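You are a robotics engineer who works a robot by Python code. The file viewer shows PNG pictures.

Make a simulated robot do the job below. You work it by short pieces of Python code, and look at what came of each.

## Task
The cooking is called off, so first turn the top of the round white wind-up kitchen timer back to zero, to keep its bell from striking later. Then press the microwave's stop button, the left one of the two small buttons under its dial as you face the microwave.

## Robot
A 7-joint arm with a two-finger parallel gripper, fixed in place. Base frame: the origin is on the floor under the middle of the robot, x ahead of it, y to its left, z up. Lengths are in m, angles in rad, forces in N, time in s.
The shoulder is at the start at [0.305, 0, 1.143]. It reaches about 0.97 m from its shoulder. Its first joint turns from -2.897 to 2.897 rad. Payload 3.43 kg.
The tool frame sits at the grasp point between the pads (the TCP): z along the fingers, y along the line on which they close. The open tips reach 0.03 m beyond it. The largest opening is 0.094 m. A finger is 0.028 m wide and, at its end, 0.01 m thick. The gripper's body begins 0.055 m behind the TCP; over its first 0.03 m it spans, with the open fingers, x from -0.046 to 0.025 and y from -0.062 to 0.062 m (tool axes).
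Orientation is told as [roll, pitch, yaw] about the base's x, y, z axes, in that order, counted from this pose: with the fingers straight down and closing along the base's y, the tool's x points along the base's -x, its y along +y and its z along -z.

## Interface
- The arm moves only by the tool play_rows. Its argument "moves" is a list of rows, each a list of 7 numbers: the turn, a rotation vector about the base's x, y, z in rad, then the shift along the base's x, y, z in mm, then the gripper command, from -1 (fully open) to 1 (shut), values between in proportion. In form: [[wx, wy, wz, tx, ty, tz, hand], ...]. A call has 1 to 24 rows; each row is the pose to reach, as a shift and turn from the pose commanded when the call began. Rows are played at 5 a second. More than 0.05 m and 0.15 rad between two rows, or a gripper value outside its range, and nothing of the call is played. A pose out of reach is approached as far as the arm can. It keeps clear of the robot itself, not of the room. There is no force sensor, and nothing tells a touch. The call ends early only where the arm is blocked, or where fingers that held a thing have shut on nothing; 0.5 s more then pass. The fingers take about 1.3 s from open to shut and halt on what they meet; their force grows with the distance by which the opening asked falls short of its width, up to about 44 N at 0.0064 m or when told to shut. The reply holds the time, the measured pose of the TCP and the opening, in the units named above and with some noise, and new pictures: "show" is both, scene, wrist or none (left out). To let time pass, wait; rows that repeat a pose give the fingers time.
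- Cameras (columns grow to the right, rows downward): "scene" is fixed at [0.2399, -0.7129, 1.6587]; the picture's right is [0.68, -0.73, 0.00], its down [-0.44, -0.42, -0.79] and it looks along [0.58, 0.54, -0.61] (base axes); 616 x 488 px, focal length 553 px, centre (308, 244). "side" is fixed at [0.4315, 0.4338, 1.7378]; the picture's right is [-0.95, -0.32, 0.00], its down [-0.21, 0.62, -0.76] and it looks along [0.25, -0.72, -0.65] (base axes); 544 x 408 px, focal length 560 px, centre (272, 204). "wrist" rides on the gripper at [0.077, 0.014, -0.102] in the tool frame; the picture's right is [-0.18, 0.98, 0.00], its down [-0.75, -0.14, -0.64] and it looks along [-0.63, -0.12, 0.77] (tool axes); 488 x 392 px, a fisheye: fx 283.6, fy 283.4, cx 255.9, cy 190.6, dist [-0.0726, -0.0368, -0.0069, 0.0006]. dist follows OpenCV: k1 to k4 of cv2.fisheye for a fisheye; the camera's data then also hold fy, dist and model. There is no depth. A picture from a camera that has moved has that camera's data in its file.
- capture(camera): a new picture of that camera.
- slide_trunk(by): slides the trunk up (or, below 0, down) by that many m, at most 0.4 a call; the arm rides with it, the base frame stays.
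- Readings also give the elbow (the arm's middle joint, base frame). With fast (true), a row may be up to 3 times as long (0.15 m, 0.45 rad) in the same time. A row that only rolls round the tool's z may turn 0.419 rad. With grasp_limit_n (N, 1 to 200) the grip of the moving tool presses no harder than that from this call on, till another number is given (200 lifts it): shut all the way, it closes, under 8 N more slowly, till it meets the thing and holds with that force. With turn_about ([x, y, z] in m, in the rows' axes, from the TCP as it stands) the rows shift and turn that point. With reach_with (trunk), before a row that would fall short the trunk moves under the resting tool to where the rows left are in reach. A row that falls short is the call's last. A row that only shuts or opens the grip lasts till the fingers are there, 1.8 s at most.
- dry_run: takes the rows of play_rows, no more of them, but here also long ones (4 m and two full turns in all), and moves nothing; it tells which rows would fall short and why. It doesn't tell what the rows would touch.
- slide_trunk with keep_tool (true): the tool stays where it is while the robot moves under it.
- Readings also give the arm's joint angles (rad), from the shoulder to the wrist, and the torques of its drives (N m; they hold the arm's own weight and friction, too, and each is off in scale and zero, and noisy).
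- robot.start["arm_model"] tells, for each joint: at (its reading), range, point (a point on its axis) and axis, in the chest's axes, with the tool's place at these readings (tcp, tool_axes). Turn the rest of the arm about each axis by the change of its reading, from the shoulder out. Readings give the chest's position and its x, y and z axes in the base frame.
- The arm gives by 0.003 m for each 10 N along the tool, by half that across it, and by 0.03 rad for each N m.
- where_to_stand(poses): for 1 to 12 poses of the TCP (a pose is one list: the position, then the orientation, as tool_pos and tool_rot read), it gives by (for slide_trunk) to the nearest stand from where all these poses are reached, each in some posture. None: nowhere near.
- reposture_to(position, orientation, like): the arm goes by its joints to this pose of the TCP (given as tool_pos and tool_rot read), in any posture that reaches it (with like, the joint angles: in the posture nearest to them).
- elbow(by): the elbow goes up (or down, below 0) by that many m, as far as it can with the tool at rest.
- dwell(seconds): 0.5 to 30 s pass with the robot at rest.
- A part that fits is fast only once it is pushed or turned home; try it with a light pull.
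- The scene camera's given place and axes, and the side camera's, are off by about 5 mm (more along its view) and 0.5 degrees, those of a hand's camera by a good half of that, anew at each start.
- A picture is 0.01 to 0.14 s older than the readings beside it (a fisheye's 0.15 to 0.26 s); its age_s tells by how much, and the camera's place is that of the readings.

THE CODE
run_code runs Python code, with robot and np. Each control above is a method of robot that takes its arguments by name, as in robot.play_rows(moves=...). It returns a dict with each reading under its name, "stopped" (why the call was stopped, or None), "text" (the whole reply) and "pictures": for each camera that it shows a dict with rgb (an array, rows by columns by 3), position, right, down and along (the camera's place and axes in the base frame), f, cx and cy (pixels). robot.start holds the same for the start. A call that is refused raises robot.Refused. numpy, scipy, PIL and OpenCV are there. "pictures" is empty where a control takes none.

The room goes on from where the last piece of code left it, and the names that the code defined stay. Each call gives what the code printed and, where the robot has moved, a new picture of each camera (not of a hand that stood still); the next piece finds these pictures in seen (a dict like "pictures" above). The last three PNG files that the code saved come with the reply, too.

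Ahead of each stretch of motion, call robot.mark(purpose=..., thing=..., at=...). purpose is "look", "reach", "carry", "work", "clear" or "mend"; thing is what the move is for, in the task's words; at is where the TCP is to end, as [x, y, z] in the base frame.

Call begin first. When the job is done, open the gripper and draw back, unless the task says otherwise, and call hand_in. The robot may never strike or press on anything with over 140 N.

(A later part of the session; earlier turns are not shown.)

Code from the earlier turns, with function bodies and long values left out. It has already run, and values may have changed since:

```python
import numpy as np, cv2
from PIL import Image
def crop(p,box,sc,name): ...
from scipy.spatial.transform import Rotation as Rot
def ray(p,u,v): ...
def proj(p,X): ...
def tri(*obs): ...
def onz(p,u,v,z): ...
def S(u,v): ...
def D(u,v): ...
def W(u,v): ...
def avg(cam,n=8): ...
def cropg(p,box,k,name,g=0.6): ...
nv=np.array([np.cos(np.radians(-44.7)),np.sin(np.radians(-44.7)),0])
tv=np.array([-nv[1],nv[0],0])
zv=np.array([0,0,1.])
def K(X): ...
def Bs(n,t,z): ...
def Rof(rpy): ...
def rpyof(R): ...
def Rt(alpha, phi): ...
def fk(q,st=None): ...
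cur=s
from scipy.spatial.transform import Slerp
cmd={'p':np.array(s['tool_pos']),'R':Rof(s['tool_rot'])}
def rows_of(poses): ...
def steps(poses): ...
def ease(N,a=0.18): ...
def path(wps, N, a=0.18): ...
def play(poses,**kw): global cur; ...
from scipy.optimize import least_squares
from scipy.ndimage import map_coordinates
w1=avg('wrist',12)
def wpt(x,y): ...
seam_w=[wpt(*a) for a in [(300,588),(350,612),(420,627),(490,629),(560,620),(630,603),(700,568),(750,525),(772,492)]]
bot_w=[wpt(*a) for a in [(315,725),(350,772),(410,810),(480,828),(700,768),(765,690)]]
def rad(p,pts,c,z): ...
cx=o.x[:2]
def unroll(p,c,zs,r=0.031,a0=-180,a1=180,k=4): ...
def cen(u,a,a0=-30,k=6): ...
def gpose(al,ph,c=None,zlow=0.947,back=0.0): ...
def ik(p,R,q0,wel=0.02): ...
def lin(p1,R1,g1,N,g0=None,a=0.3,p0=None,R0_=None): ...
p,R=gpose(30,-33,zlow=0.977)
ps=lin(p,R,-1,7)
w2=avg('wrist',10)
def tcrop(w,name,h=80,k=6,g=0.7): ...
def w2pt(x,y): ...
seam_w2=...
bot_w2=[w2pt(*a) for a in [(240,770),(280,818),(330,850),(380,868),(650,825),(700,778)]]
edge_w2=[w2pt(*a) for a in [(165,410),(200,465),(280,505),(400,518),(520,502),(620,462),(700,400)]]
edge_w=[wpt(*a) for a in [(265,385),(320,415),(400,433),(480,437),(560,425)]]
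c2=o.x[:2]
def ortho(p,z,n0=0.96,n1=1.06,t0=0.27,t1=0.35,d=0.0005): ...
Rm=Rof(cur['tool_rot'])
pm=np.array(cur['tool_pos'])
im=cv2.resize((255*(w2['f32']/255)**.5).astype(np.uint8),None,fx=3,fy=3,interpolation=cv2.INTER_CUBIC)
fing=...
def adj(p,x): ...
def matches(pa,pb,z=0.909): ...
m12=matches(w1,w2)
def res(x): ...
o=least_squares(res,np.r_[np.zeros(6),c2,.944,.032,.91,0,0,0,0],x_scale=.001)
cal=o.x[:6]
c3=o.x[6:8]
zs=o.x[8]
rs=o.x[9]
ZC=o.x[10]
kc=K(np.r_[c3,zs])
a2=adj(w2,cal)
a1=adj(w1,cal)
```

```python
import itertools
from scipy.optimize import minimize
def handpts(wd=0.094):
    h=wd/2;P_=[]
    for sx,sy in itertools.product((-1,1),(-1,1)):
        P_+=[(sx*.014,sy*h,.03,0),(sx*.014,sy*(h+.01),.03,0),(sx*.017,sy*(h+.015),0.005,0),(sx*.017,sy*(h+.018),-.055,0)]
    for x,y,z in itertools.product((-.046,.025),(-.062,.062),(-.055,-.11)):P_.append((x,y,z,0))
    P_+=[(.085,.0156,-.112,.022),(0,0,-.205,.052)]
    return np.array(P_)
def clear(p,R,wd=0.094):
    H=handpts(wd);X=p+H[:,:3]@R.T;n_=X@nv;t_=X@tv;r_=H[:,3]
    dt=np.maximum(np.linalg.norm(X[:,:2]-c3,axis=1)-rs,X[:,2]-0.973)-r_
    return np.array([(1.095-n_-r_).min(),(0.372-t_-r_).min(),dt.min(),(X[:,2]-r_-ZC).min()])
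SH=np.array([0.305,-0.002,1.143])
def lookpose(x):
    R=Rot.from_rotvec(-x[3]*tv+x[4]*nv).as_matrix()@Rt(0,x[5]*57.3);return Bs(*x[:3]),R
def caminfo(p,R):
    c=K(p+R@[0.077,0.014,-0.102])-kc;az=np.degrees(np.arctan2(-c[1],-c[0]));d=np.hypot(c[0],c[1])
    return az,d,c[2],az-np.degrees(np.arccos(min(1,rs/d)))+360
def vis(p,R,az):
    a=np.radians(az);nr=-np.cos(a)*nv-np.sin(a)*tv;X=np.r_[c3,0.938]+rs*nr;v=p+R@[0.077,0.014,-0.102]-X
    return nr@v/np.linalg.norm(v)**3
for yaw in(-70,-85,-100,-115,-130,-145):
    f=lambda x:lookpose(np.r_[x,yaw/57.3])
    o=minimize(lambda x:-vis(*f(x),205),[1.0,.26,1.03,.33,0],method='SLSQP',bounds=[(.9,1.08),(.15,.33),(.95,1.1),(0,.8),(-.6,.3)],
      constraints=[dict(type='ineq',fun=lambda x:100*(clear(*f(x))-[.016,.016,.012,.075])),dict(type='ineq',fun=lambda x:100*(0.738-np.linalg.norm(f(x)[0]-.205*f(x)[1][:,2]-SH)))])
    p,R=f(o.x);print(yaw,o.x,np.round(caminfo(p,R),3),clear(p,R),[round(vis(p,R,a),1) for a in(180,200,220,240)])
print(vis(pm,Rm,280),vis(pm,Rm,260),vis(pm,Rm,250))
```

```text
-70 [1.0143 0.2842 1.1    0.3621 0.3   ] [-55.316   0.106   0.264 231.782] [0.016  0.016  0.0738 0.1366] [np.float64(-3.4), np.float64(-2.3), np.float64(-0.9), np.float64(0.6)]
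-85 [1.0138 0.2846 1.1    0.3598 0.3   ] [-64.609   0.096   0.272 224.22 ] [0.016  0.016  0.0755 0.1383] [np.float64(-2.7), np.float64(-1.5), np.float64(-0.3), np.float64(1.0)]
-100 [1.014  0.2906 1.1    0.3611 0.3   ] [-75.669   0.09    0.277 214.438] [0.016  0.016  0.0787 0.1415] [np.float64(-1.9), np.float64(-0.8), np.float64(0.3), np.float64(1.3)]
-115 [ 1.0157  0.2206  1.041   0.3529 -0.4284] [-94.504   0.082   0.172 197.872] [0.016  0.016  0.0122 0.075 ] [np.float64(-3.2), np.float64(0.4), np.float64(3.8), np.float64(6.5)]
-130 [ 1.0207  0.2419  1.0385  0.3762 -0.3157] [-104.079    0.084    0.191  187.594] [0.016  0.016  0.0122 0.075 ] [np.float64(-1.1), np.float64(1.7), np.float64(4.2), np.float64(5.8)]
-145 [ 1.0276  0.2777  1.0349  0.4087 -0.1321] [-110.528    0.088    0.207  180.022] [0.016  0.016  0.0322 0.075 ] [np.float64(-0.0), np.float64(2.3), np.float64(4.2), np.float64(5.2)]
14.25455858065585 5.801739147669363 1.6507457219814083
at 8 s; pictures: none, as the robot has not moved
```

```python
# re-anchor the commanded pose on the measured one
print(cmd['p']-pm)
cmd['p']=cmd['p']+np.array([-0.0009,0.002,0.0032])
pl,Rl=lookpose(np.array([1.020,0.243,1.042,0.376,-0.29,-131/57.3]))
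ps=lin(pl,Rl,-1,15,a=0.2)
print(steps(ps),robot.dry_run(moves=rows_of(ps))['text'])
q=cur['joint angles']
for p,R,g in ps:
    q,e=ik(p,R,q);print(K(p),clear(p,R),np.round(caminfo(p,R),2),round(np.linalg.norm(p-.205*R[:,2]-SH),3),np.round(q,2))
```

```text
[ 0.0008 -0.002  -0.0036]
(np.float64(0.002439293659142398), 0.13535524832452178) every row is in reach
[1.0103 0.2463 1.0138] [0.0297 0.0176 0.0139 0.0697] [-39.07   0.13   0.12 244.73] 0.714 [ 1.1   1.62 -1.51  0.94 -2.06  1.46 -1.89]
[1.0108 0.2462 1.0152] [0.0267 0.0126 0.0143 0.0689] [-42.08   0.13   0.12 241.83] 0.715 [ 1.09  1.62 -1.5   0.93 -2.07  1.47 -1.82]
[1.0115 0.2459 1.0173] [0.0228 0.0059 0.0167 0.0679] [-46.71   0.13   0.13 237.41] 0.716 [ 1.08  1.61 -1.49  0.92 -2.08  1.48 -1.7 ]
[1.0123 0.2456 1.0196] [ 0.0194 -0.0002  0.016   0.0671] [-51.79   0.12   0.13 232.6 ] 0.718 [ 1.08  1.61 -1.47  0.91 -2.09  1.49 -1.58]
[1.0131 0.2454 1.0219] [ 0.0169 -0.0049  0.0141  0.0665] [-56.91   0.12   0.14 227.81] 0.72 [ 1.07  1.61 -1.46  0.89 -2.1   1.5  -1.46]
[1.0139 0.2451 1.0242] [ 0.0154 -0.008   0.0119  0.0662] [-62.04   0.12   0.14 223.06] 0.722 [ 1.06  1.61 -1.44  0.87 -2.11  1.51 -1.33]
[1.0147 0.2448 1.0265] [ 0.0149 -0.0096  0.0097  0.0664] [-67.21   0.12   0.15 218.35] 0.724 [ 1.05  1.6  -1.43  0.86 -2.12  1.52 -1.21]
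[1.0154 0.2446 1.0287] [ 0.0153 -0.0096  0.0078  0.0669] [-72.42   0.11   0.15 213.7 ] 0.726 [ 1.04  1.6  -1.41  0.84 -2.13  1.53 -1.09]
[1.0162 0.2443 1.031 ] [ 0.0134 -0.008   0.0092  0.0679] [-77.66   0.11   0.16 209.1 ] 0.728 [ 1.04  1.6  -1.39  0.82 -2.14  1.53 -0.97]
[1.017  0.244  1.0333] [ 0.0123 -0.0048  0.0109  0.0694] [-82.98   0.1    0.17 204.57] 0.73 [ 1.03  1.6  -1.38  0.81 -2.15  1.54 -0.85]
[1.0178 0.2438 1.0356] [ 0.0122 -0.      0.0113  0.0714] [-88.38   0.1    0.18 200.09] 0.732 [ 1.02  1.6  -1.36  0.79 -2.16  1.55 -0.72]
[1.0186 0.2435 1.0379] [0.0131 0.0062 0.0111 0.0739] [-93.92   0.09   0.18 195.69] 0.734 [ 1.01  1.6  -1.34  0.77 -2.16  1.55 -0.6 ]
[1.0193 0.2432 1.04  ] [0.0148 0.013  0.0138 0.0766] [-99.16   0.09   0.19 191.7 ] 0.736 [ 1.01  1.6  -1.33  0.76 -2.17  1.56 -0.49]
[1.0198 0.2431 1.0414] [0.0162 0.0181 0.0155 0.0783] [-102.7     0.08    0.19  189.12] 0.737 [ 1.    1.6  -1.32  0.75 -2.18  1.56 -0.42]
[1.02  0.243 1.042] [0.017  0.0198 0.0159 0.0787] [-104.3     0.08    0.2   187.98] 0.737 [ 1.    1.6  -1.31  0.74 -2.18  1.56 -0.39]
at 8 s; pictures: scene, wrist, side
```

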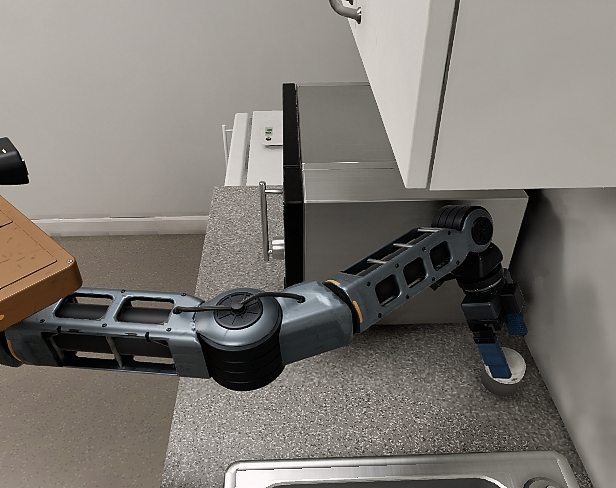

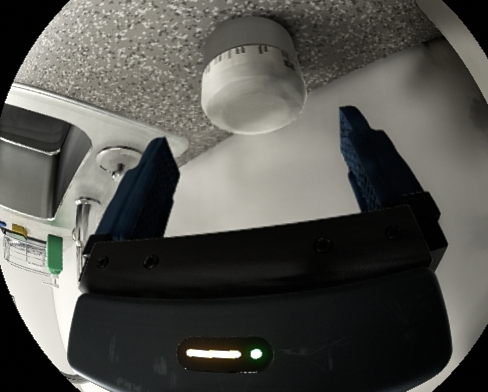

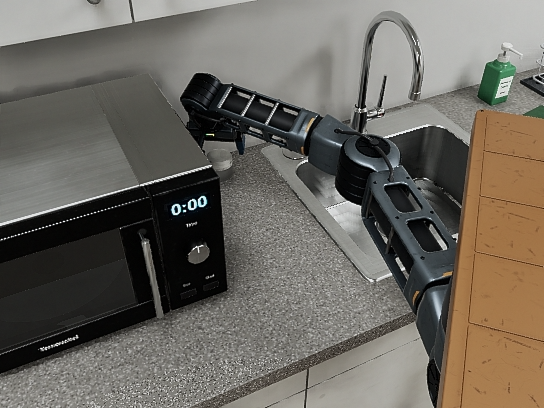

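```python
def bow(ps,N,a,d):
    return [(p+np.sin(np.pi*u)*d,R,g) for (p,R,g),u in zip(ps,ease(N,a))]
ps=bow(lin(pl,Rl,-1,15,a=0.2),15,0.2,Bs(-0.005,-0.028,0.012))
cl=np.array([clear(p,R) for p,R,g in ps]);print(cl.min(0))
t_=robot.dry_run(moves=rows_of(ps))['text'];print(steps(ps),t_)
assert cl.min()>0.011 and 'every row' in t_
robot.mark(purpose='look',thing="the kitchen timer's zero and index mark",at=list(pl))
r=play(ps)
w3=adj(avg('wrist',10),cal);sc3=avg('scene',4);cx=c3
b3=tcrop(w3,'a.png',60,8)
Image.fromarray(np.vstack([unroll(a2,cx,zs,rs,-210,30),unroll(w3,cx,zs,rs,-210,30)])).save('b.png')
```

```text
[0.0153 0.0178 0.0121 0.0705]
(np.float64(0.007885578697060395), 0.13535524832452178) every row is in reach
clock: 11.3
tool_pos: [0.8956, -0.5467, 1.041]
tool_rot: [0.48, 0.023, -3.06]
grip_width: 0.0941
joint angles: [1.0, 1.597, -1.311, 0.733, -2.189, 1.56, -0.396]
joint torques: [-0.63, 32.67, 7.57, 1.11, -0.45, -0.2, -0.25]
elbow: [0.5559, -0.3174, 1.1626]
joints allow a turn about the tool's z of: [3.491, -2.618]
trunk travel left (down, up): [-0.258, 0.232]
chest position: [0.3068, -0.0021, 1.1417]
chest axes: [[1.0, 0.0, -0.0016], [0.0, 1.0, 0.0008], [0.0016, -0.0008, 1.0]]
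K [1.0211 0.2414 1.041 ] err [-0.0003 -0.002  -0.001 ] [-0.0061  0.0033 -0.0001]
None
None
(np.int64(133), np.int64(57), np.int64(253), np.int64(177))
at 11 s; pictures: scene, wrist, side, a.png, b.png
```

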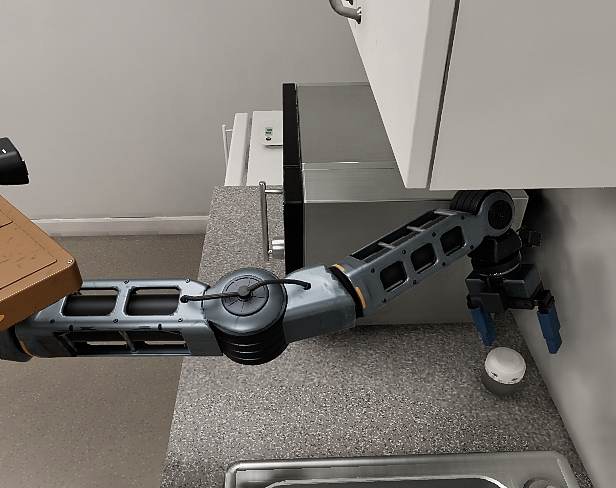

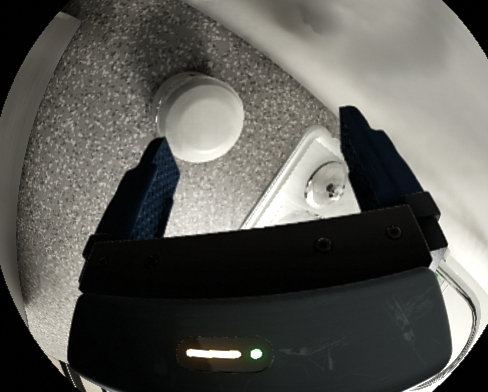

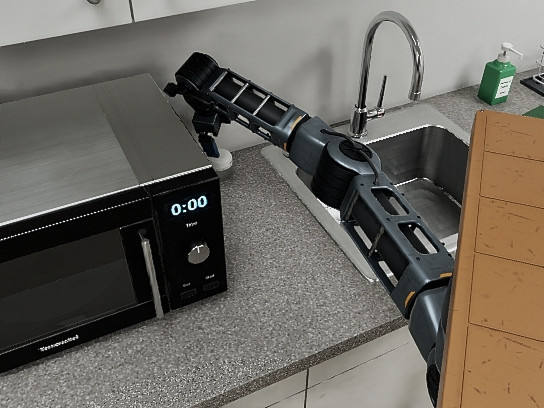

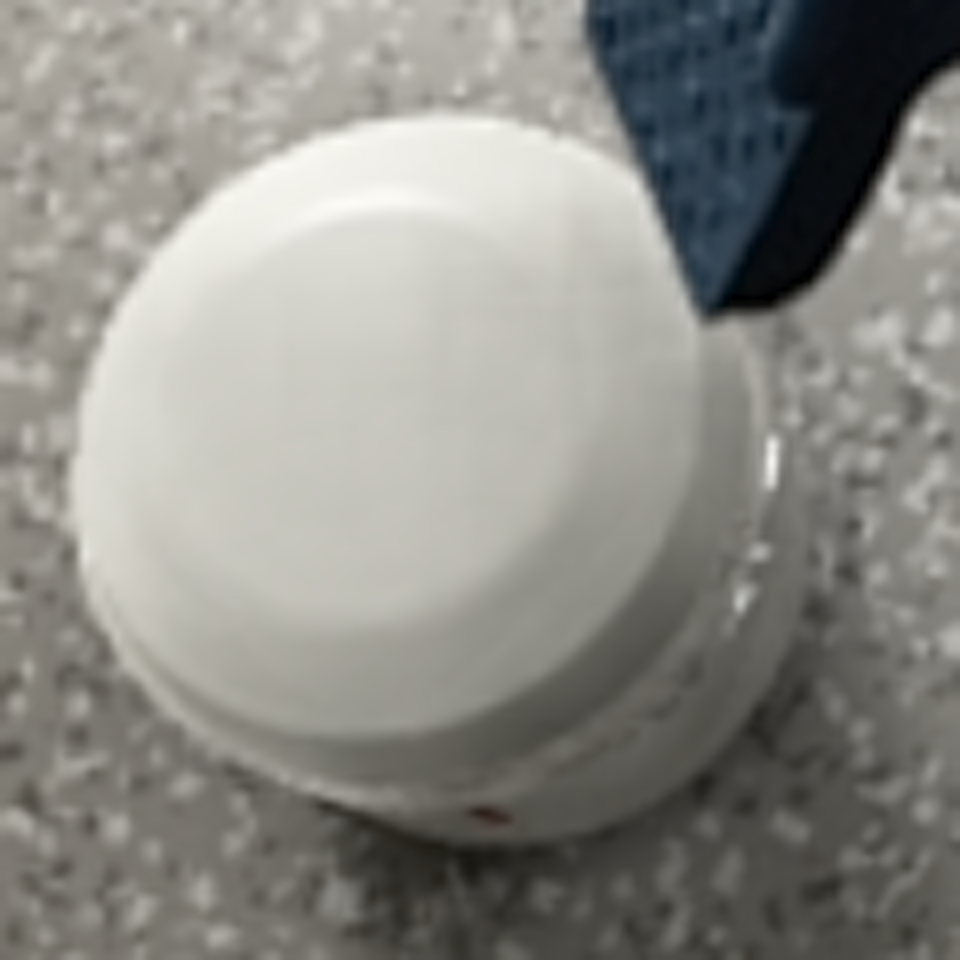

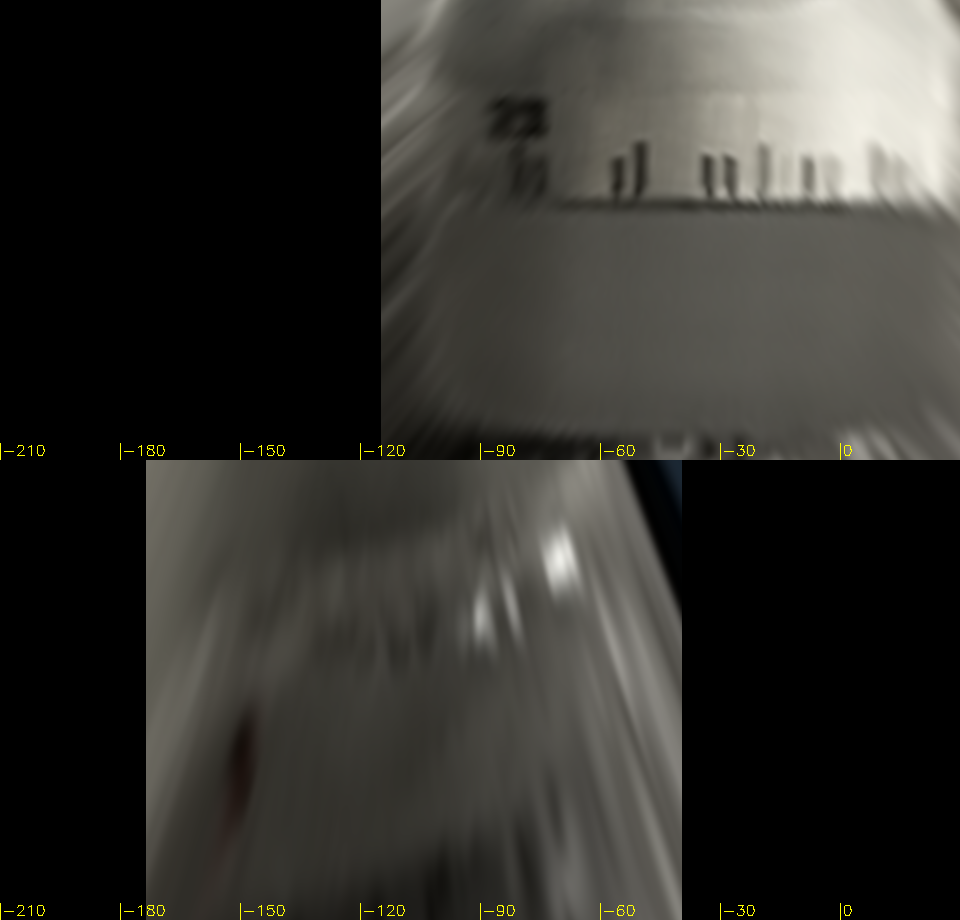

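```python
w3r=dict(w3)
p_=robot.capture(camera='wrist')['pictures']['wrist']
for k in('position','right','down','along'):w3r[k]=p_[k]
print([robot.capture(camera='wrist')['pictures']['wrist']['position'] for i in range(3)])
def w3pt(x,y):return (133+(960-x)/8-.5,57+(960-y)/8-.5)
edge_w3=[w3pt(*a) for a in [(160,665),(230,712),(300,732),(380,735),(460,722),(540,680),(610,615),(665,535),(695,450),(700,380)]]
bot_w3=[w3pt(*a) for a in [(480,846),(560,838),(640,800),(710,738),(770,655)]]
m13=matches(a1,w3);m23=matches(a2,w3);print(len(m13),len(m23))
def res(x):
    V=[adj(w,x) for w in(w1,w2,w3r)];c=x[6:8]
    for i in range(3):V[i]=adj(V[i],x[16+6*i:22+6*i])
    a,b,d=V
    r_=[(proj(adj(w2,x),pm+Rm@(np.array(P_)+[0,np.sign(P_[1])*x[11],0]))[0]-(np.array(uv)/3-.5))/0.8 for P_,uv in fing]
    r_+=[(rad(a,seam_w,c,x[8])-x[9])/.0003,(rad(b,seam_w2,c,x[8])-x[9])/.0003]
    r_+=[(rad(v,e,c,x[12])-x[13])/.0005 for v,e in zip(V,(edge_w,edge_w2,edge_w3))]
    r_+=[(rad(v,e,c,x[14])-x[15])/.0008 for v,e in zip(V,(bot_w,bot_w2,bot_w3))]
    for (A_,B_,M_) in((a,b,m12),(a,d,m13),(b,d,m23)):r_+=[(onz(A_,*u,x[10])-onz(B_,*v,x[10]))[:2]/.0005 for u,v in M_]
    r_+=[x[:3]/.003,x[3:6]/.005,[x[11]/.0007],x[16:]/np.tile([.0003]*3+[.0015]*3,3)]
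    return np.concatenate(r_)
o=least_squares(res,np.r_[cal,c3,.944,.031,.91,0,.967,.029,.912,.03,np.zeros(18)],x_scale=.001,loss='soft_l1');print(o.x,np.sqrt(np.mean(o.fun**2)))
X3=o.x;cal=o.x[:6];c3=cx=o.x[6:8];zs=o.x[8];rs=o.x[9];ZC=o.x[10];kc=K(np.r_[c3,zs]);print(kc)
a1,a2,a3=[adj(adj(w,cal),o.x[16+6*i:22+6*i]) for i,w in enumerate((w1,w2,w3r))]
def azof(X,c=None):
    d=K(X)-K(np.r_[c3 if c is None else c,0]);return np.degrees(np.arctan2(-d[1],-d[0])),np.hypot(d[0],d[1])
for z in(.934,.938,.942):print(z,azof(onz(a3,*w3pt(490,816),z)))
Image.fromarray(np.vstack([unroll(a,cx,zs,rs,-210,90) for a in(a1,a2,a3)])).save('b.png')
```

```text
[array([ 0.9682, -0.5072,  1.1385]), array([ 0.9682, -0.5072,  1.1385]), array([ 0.9682, -0.5072,  1.1385])]
39 27
[ 0.0022  0.0011  0.0012 -0.0049 -0.0002 -0.0036  0.8976 -0.5486  0.9435
  0.0312  0.9087  0.0003  0.9663  0.0276  0.9114  0.0299 -0.     -0.0003
  0.0001  0.0016 -0.0027 -0.0001 -0.0001  0.      0.0004 -0.0004  0.0024
  0.0002 -0.0001  0.0004 -0.0017 -0.0015 -0.0008 -0.0004] 0.6991445392512182
[1.0239 0.2414 0.9435]
0.934 (np.float64(-144.06394347900215), np.float64(0.030339947950692333))
0.938 (np.float64(-142.25861883915738), np.float64(0.030979444104126425))
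0.942 (np.float64(-140.52795763431448), np.float64(0.03164843659156432))
at 11 s; pictures: b.png
```

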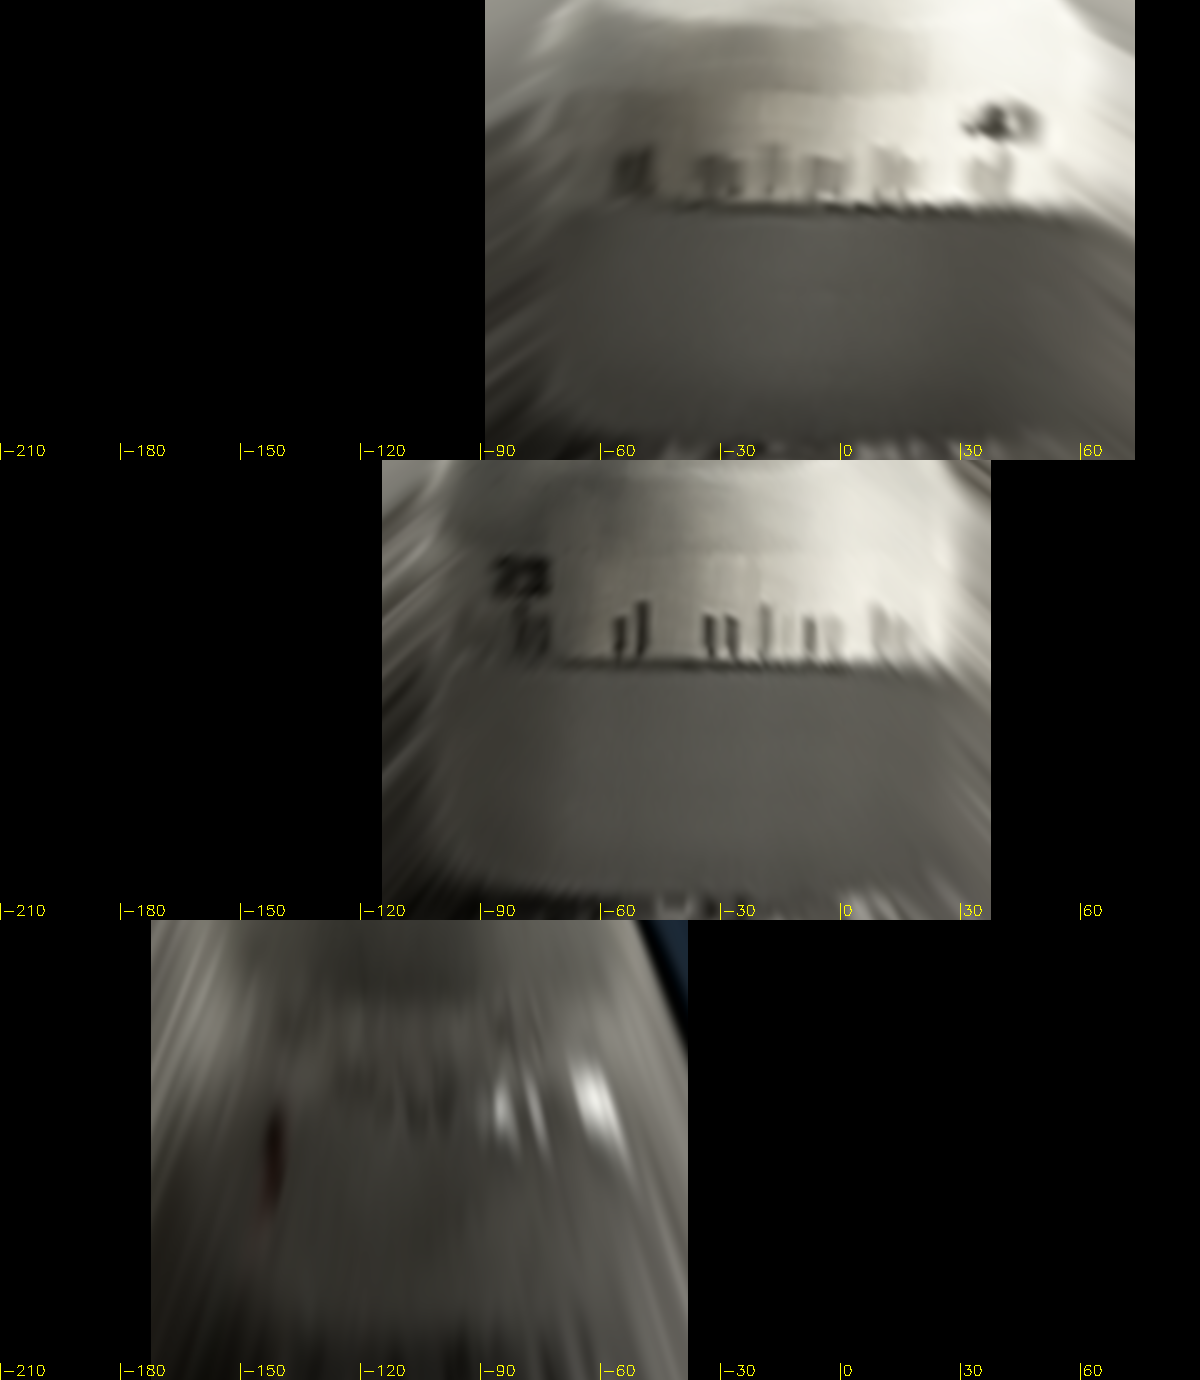

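```python
FL=np.diag([-1.,-1,1])
def gp(ph,zlow=0.9465,al=32):
    p,R=gpose(al,ph,c3,zlow);return p,R@FL
pg,Rg=gp(-27)
N=14
u=ease(N,0.25);ur=np.r_[ease(N-2,0.2),1,1];sl=Slerp([0,1],Rot.from_matrix([cmd['R'],Rg]))
ps=[]
for i in range(N):
    p=cmd['p']+(pg-cmd['p'])*min(1,ur[i]);p[2]=cmd['p'][2]+(pg[2]-cmd['p'][2])*u[i]**1.7
    ps.append((p,sl(min(1,ur[i])).as_matrix(),-1))
q=cur['joint angles']
for p,R,g in ps:
    q,e=ik(p,R,q);print(K(p),clear(p,R),np.round(q,2))
print(steps(ps))
st=[(*gp(ph),-1) for ph in np.linspace(-20,50,8)]
print(robot.dry_run(moves=rows_of(ps+st))['text'])
for p,R,g in st:
    q,e=ik(p,R,q);print(K(p),clear(p,R),np.round(q,2))
```

```text
[1.0199 0.2431 1.0419] [0.0182 0.0204 0.0156 0.0799] [ 1.    1.59 -1.3   0.75 -2.19  1.57 -0.35]
[1.0196 0.2433 1.0414] [0.0215 0.0217 0.0148 0.0791] [ 1.01  1.58 -1.29  0.77 -2.2   1.57 -0.25]
[1.0192 0.2435 1.0398] [0.0214 0.0233 0.0134 0.0777] [ 1.02  1.57 -1.27  0.79 -2.21  1.56 -0.11]
[1.0188 0.2438 1.0369] [0.0204 0.0246 0.0133 0.0756] [ 1.03  1.56 -1.25  0.82 -2.23  1.56  0.03]
[1.0183 0.244  1.033 ] [0.0209 0.0257 0.0123 0.073 ] [ 1.04  1.54 -1.24  0.85 -2.25  1.56  0.17]
[1.0179 0.2442 1.0283] [0.0228 0.0265 0.009  0.0701] [ 1.05  1.52 -1.22  0.87 -2.28  1.56  0.32]
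[1.0175 0.2445 1.0227] [0.0262 0.0269 0.009  0.067 ] [ 1.06  1.5  -1.2   0.9  -2.3   1.55  0.46]
[1.0171 0.2447 1.0164] [0.031  0.027  0.0109 0.0636] [ 1.07  1.48 -1.19  0.93 -2.33  1.55  0.6 ]
[1.0167 0.245  1.0094] [0.037  0.0267 0.0128 0.0599] [ 1.08  1.46 -1.17  0.95 -2.37  1.55  0.74]
[1.0163 0.2452 1.0016] [0.0337 0.0262 0.0145 0.0559] [ 1.08  1.43 -1.16  0.97 -2.4   1.54  0.88]
[1.016  0.2454 0.9933] [0.03   0.0255 0.0156 0.0505] [ 1.09  1.41 -1.15  0.99 -2.43  1.54  0.98]
[1.0159 0.2455 0.9862] [0.0285 0.0252 0.0161 0.0447] [ 1.09  1.4  -1.15  1.   -2.44  1.53  1.02]
[1.0159 0.2455 0.9815] [0.0285 0.0252 0.0161 0.0399] [ 1.09  1.39 -1.15  1.   -2.45  1.53  1.03]
[1.0159 0.2455 0.9794] [0.0285 0.0252 0.0161 0.0378] [ 1.09  1.39 -1.15  1.   -2.45  1.52  1.03]
(np.float64(0.00832197094587511), 0.13476777370138807)
every row is in reach
[1.0154 0.2445 0.9794] [0.034  0.036  0.0161 0.0378] [ 1.13  1.37 -1.15  1.04 -2.41  1.48  0.92]
[1.015  0.243  0.9794] [0.0427 0.0511 0.0161 0.0378] [ 1.17  1.36 -1.14  1.09 -2.35  1.43  0.75]
[1.0149 0.2414 0.9794] [0.0454 0.0656 0.0161 0.0378] [ 1.2   1.35 -1.13  1.11 -2.28  1.37  0.56]
[1.015  0.2398 0.9794] [0.0427 0.0681 0.0161 0.0378] [ 1.23  1.34 -1.11  1.1  -2.19  1.33  0.36]
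[1.0154 0.2383 0.9794] [0.034  0.0696 0.0161 0.0378] [ 1.23  1.34 -1.09  1.06 -2.1   1.31  0.14]
[1.0161 0.2369 0.9794] [0.0264 0.0719 0.0161 0.0378] [ 1.23  1.34 -1.06  1.   -2.    1.3  -0.1 ]
[1.017  0.2356 0.9794] [0.0201 0.0749 0.0161 0.0378] [ 1.21  1.35 -1.02  0.91 -1.91  1.32 -0.35]
[1.0181 0.2345 0.9794] [0.0154 0.0796 0.0161 0.0378] [ 1.17  1.38 -0.99  0.78 -1.82  1.36 -0.6 ]
at 11 s; pictures: scene, wrist, side
```

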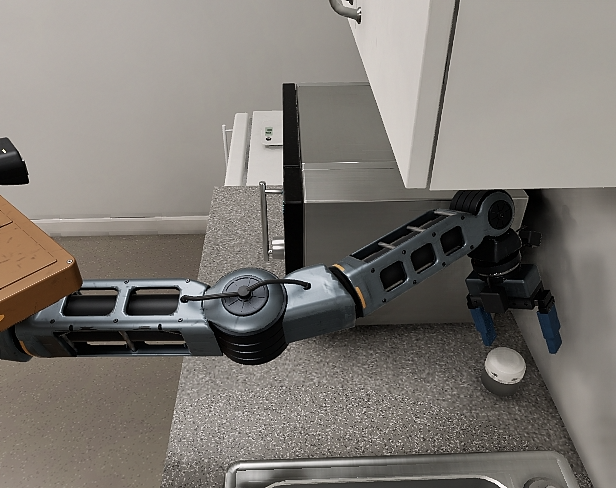

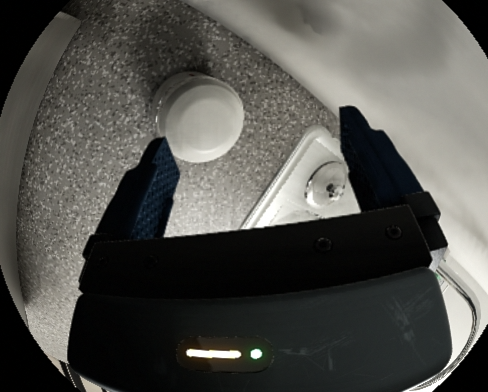

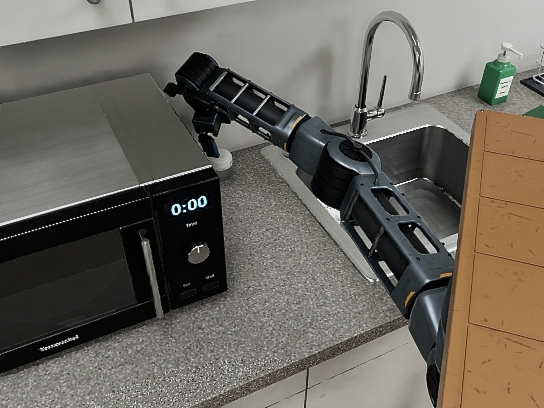

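```python
cmd['p']=cmd['p']+np.array([0,-0.0007,-0.0005])
ps=[]
for i in range(N):
    p=cmd['p']+(pg-cmd['p'])*min(1,ur[i]);p[2]=cmd['p'][2]+(pg[2]-cmd['p'][2])*u[i]**2
    ps.append((p,sl(min(1,ur[i])).as_matrix(),-1))
robot.mark(purpose='reach',thing='the top of the kitchen timer',at=list(pg))
r=play(ps)
w4=adj(avg('wrist',6),cal);sc4=avg('scene',4);sd4=avg('side',4)
def overlay(w,name,c=None,k=4,h=110,g=0.7):
    c=c3 if c is None else c
    uv=proj(w,np.r_[c,0.955])[0].astype(int);box=(max(uv[0]-h,0),max(uv[1]-h,0),uv[0]+h,uv[1]+h)
    cropg(w,box,k,name,g);im=np.array(Image.open(name));a=np.radians(np.arange(0,360,8))
    for z,r_,col in((zs,rs,(255,0,0)),(X3[12],X3[13],(0,200,0)),(0.9595,0.0305,(0,0,255))):
        for u_ in proj(w,np.c_[c[0]+r_*np.cos(a),c[1]+r_*np.sin(a),a*0+z]):
            cv2.circle(im,tuple(((u_+.5-box[:2])*k).astype(int).tolist()),1,col,-1)
    Image.fromarray(im).save(name);print(box)
overlay(w4,'a.png')
cropg(sc4,(455,310,555,410),9,'b.png',0.7);cropg(sd4,(180,110,260,190),10,'c.png',0.7)
```

```text
clock: 14.7
tool_pos: [0.8948, -0.5403, 0.9789]
tool_rot: [0.003, 0.552, 1.888]
grip_width: 0.0941
joint angles: [1.089, 1.396, -1.159, 0.984, -2.431, 1.52, 1.021]
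joint torques: [0.11, 31.52, 9.42, 3.22, -0.59, -0.25, -0.23]
elbow: [0.5239, -0.3368, 1.0873]
joints allow a turn about the tool's z of: [2.094, -4.189]
trunk travel left (down, up): [-0.258, 0.232]
chest position: [0.3075, -0.0009, 1.1406]
chest axes: [[1.0, 0.0, -0.0016], [0.0, 1.0, 0.0008], [0.0016, -0.0008, 1.0]]
K [1.0161 0.2454 0.9789] err [ 0.     -0.0002 -0.0005] [ 0.0054  0.0045 -0.0038]
None
None
None
(np.int64(142), np.int64(48), np.int64(362), np.int64(268))
at 15 s; pictures: scene, wrist, side, a.png, b.png, c.png
```

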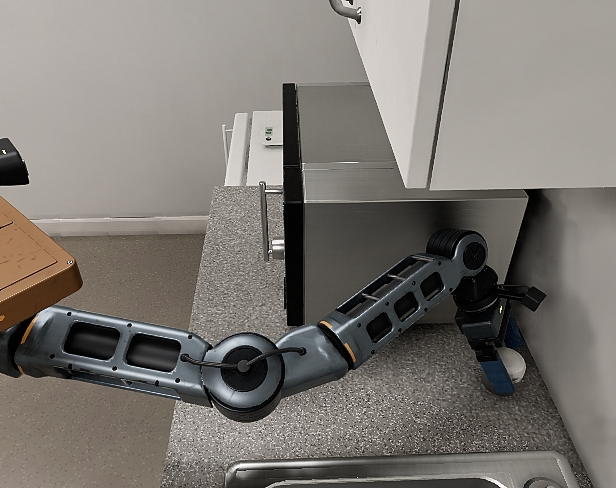

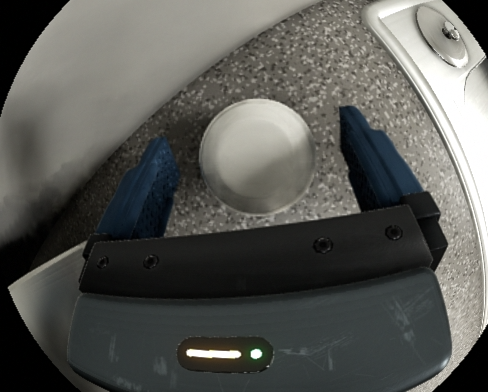

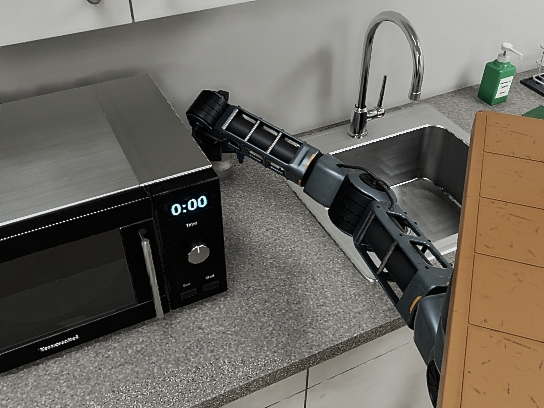

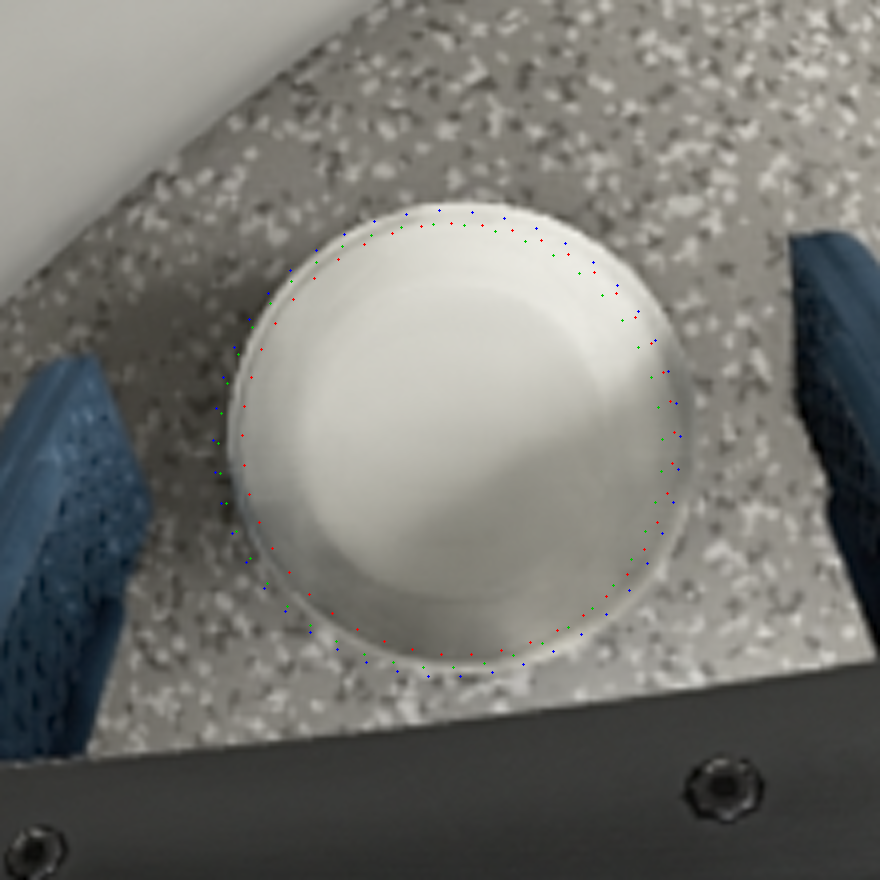

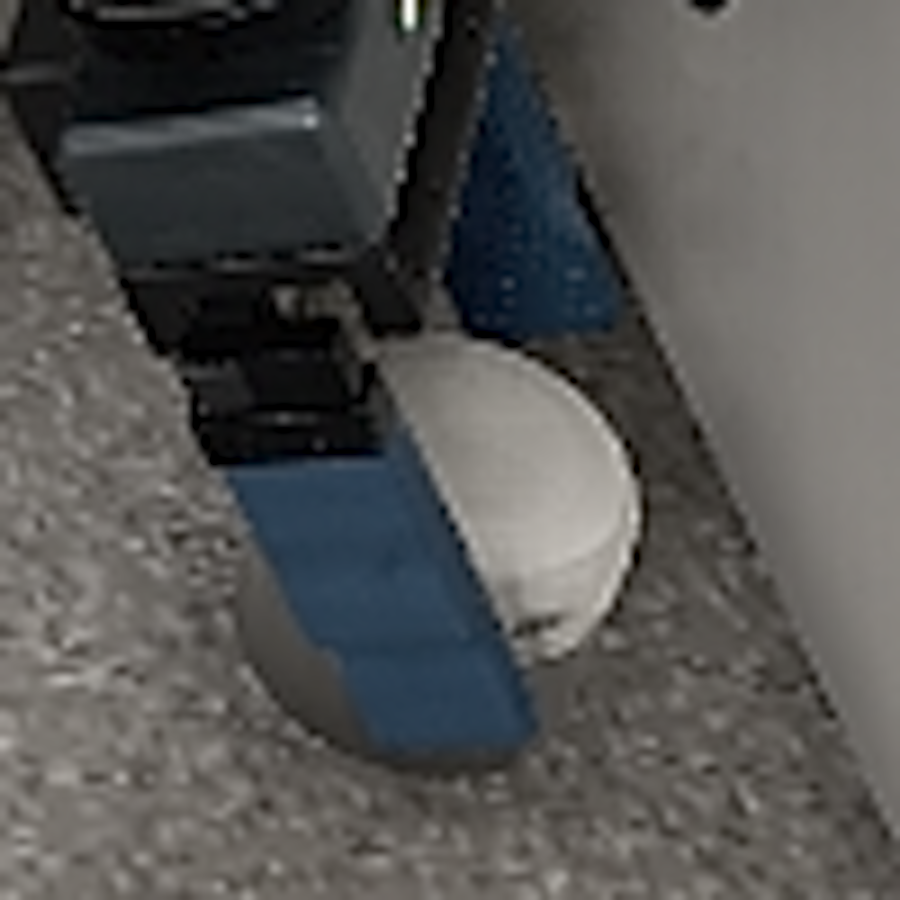

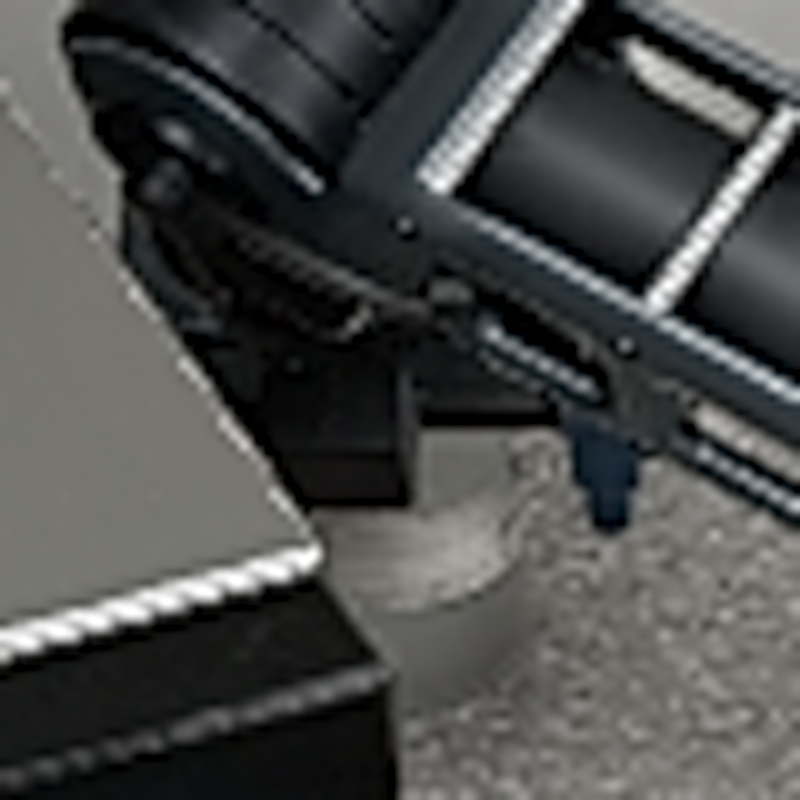

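```python
sil=[(142+x/4-.5,48+y/4-.5) for x,y in [(229,440),(250,335),(300,268),(380,216),(460,202),(550,220),(630,275),(680,355),(694,440),(680,520),(625,605),(540,660),(450,673),(360,648),(280,585),(240,510)]]
o=least_squares(lambda x:rad(w4,sil,x[:2],0.9595)-x[2],[*c3,.03]);print(o.x,o.x[:2]-c3,np.abs(o.fun).max())
c4=c3+0.8*(o.x[:2]-c3)
def gp(ph,zlow=0.947,al=32):
    p,R=gpose(al,ph,c4,zlow);return p,R@FL
pg,Rg=gp(-27)
robot.mark(purpose='reach',thing='the top of the kitchen timer',at=list(pg))
r=play([(pg,Rg,-0.7),(pg,Rg,1)],grasp_limit_n=14)
w5=adj(avg('wrist',6),cal);sc5=avg('scene',4);sd5=avg('side',4)
overlay(w5,'a.png',c4)
cropg(sc5,(455,310,555,410),9,'b.png',0.7);cropg(sd5,(180,110,260,190),10,'c.png',0.7)
```

```text
[ 0.8958 -0.5498  0.0306] [-0.0018 -0.0012] 0.0002707629554227521
clock: 17.6
tool_pos: [0.8931, -0.5417, 0.9798]
tool_rot: [0.001, 0.555, 1.888]
grip_width: 0.061
joint angles: [1.096, 1.395, -1.161, 0.995, -2.431, 1.522, 1.023]
joint torques: [-0.92, 31.23, 9.29, 4.32, -0.39, 0.05, -0.03]
elbow: [0.5202, -0.3393, 1.0854]
joints allow a turn about the tool's z of: [2.094, -4.189]
trunk travel left (down, up): [-0.258, 0.232]
chest position: [0.3075, -0.0008, 1.1406]
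chest axes: [[1.0, 0.0, -0.0015], [0.0, 1.0, 0.0008], [0.0015, -0.0008, 1.0]]
K [1.0158 0.2432 0.9798] err [-0.0002 -0.0007 -0.0001] [ 0.0031  0.0019 -0.0027]
None
None
None
(np.int64(141), np.int64(44), np.int64(361), np.int64(264))
at 18 s; pictures: scene, wrist, side, a.png, b.png, c.png
```

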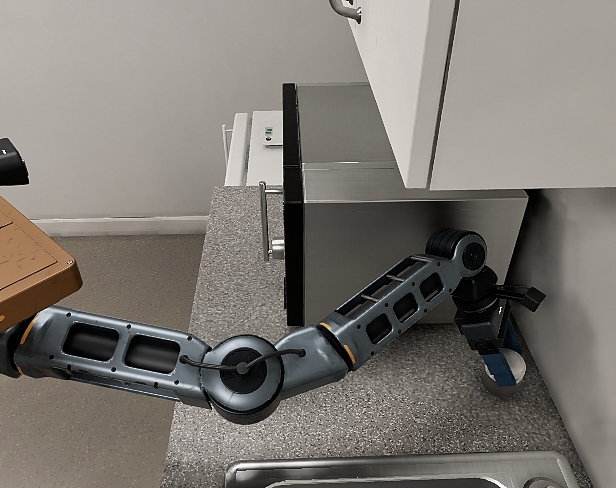

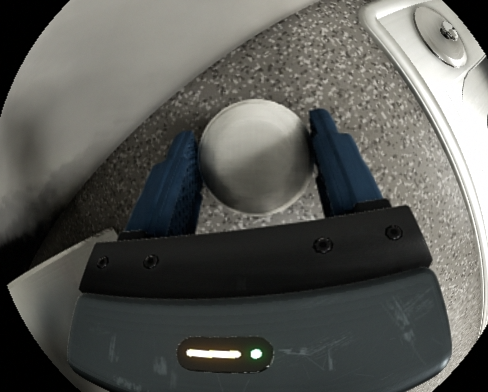

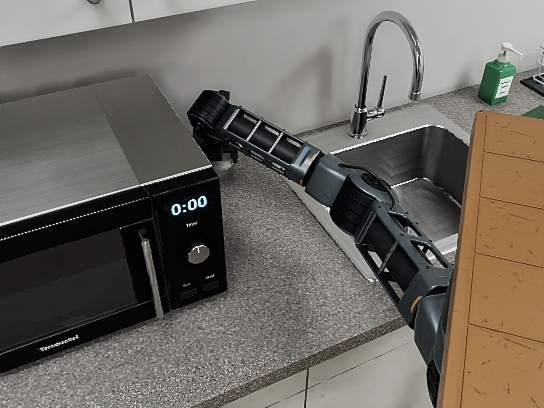

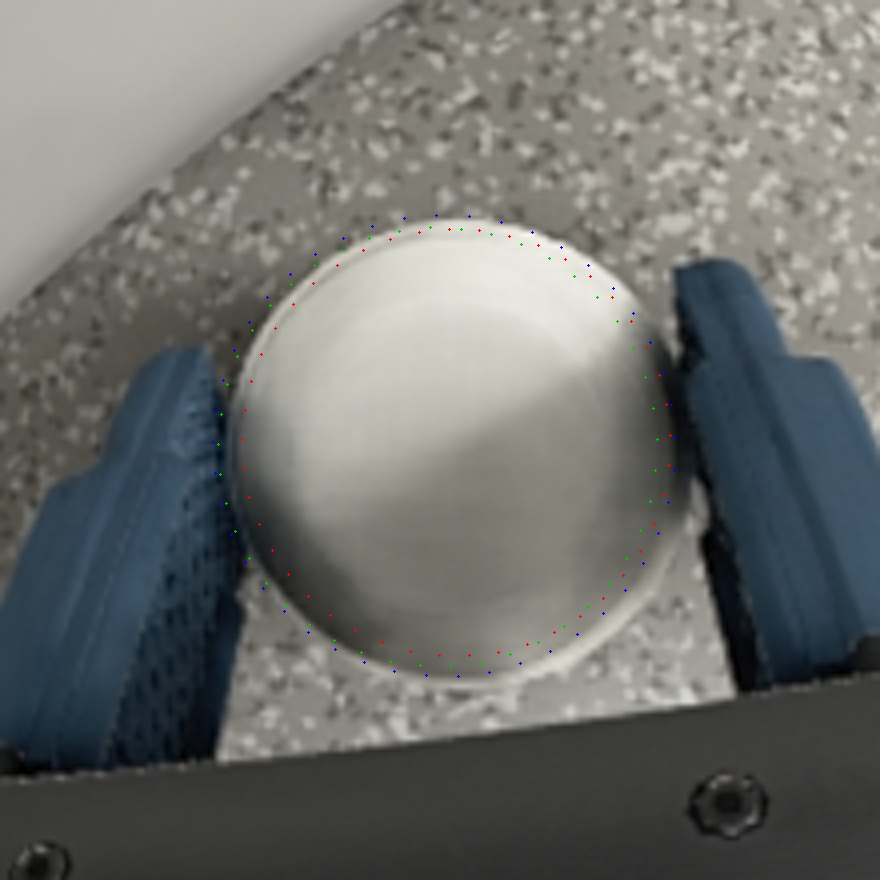

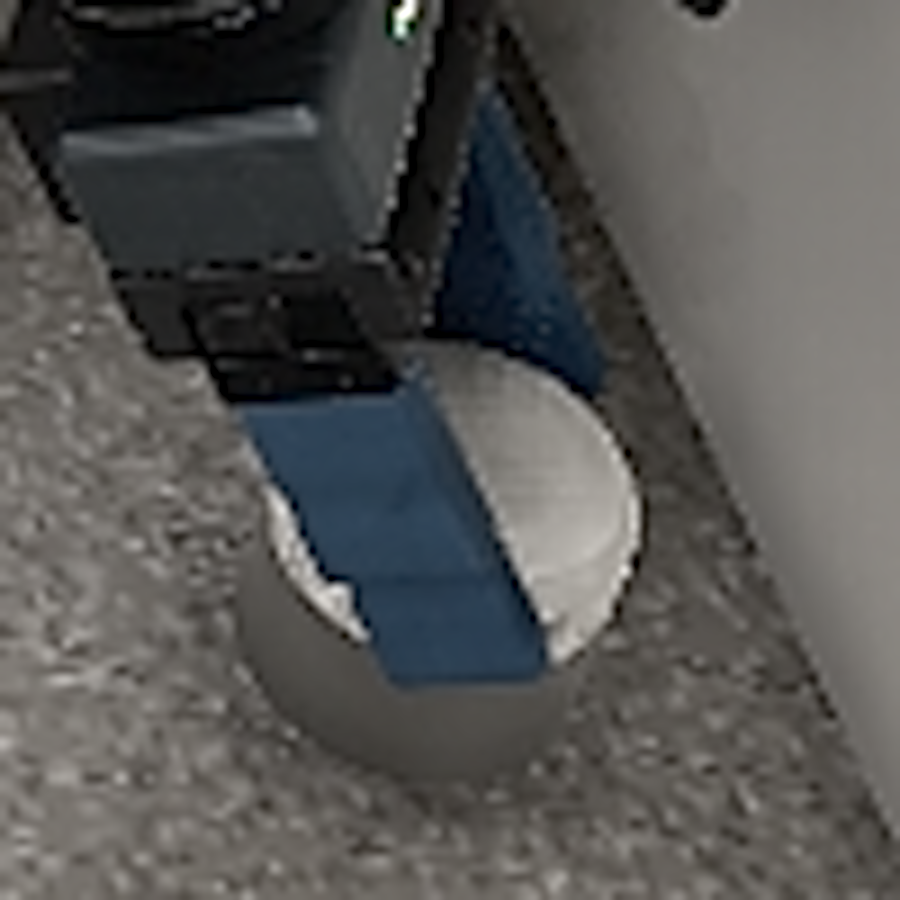

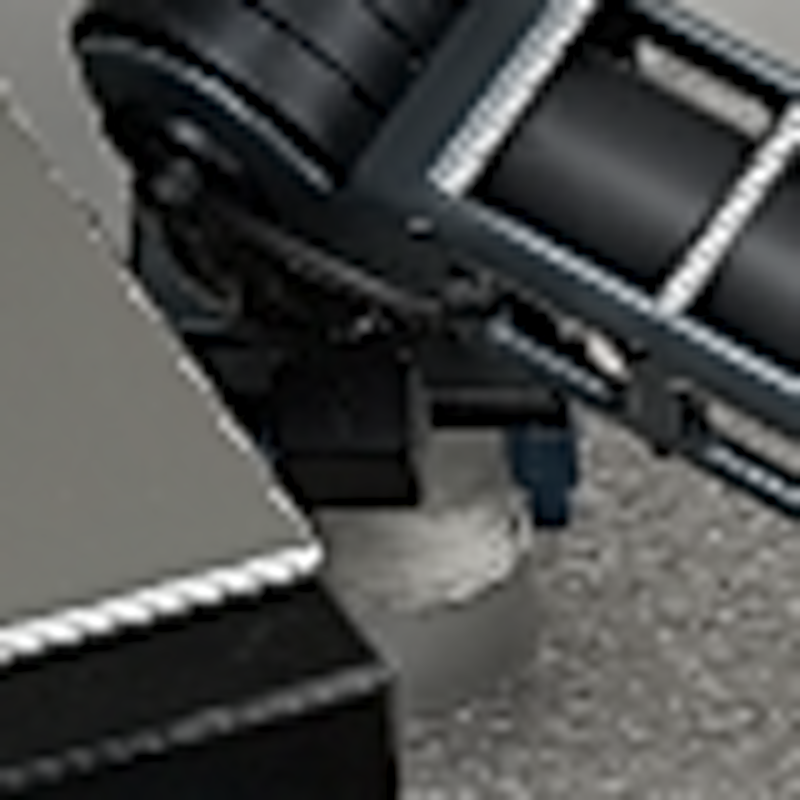

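```python
N=13;ps=[]
for i,u_ in enumerate(ease(N,0.3)):
    a=65*u_;dz=np.interp(a,[0,58,65],[0.0015,0.0015,0.0007])
    ps.append((*gp(-27+a,0.947-dz),1))
print(steps(ps))
robot.mark(purpose='work',thing='the top of the kitchen timer, back to zero',at=list(ps[-1][0]))
r=play(ps)
w6=adj(avg('wrist',6),cal);sc6=avg('scene',6);sd6=avg('side',6)
overlay(w6,'a.png',c4)
cropg(sc6,(455,310,555,410),9,'b.png',0.7);cropg(sd6,(180,110,260,190),10,'c.png',0.7)
```

```text
(np.float64(0.0015144432212926703), 0.11814051795990528)
clock: 20.5
tool_pos: [0.8868, -0.5505, 0.9792]
tool_rot: [-0.001, 0.555, 3.022]
grip_width: 0.0609
joint angles: [1.22, 1.363, -1.047, 0.925, -1.904, 1.307, -0.3]
joint torques: [-1.18, 30.14, 7.81, 4.61, 0.29, -0.41, -0.08]
elbow: [0.4741, -0.3615, 1.0811]
joints allow a turn about the tool's z of: [3.491, -2.618]
trunk travel left (down, up): [-0.258, 0.232]
chest position: [0.308, -0.0018, 1.1414]
chest axes: [[1.0, 0.0, -0.0014], [0.0001, 1.0, 0.0009], [0.0014, -0.0009, 1.0]]
K [1.0176 0.2325 0.9792] err [-0.0004 -0.002   0.    ] [ 0.0013  0.0034 -0.0021]
None
None
None
(np.int64(140), np.int64(46), np.int64(360), np.int64(266))
at 21 s; pictures: scene, wrist, side, a.png, b.png, c.png
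```

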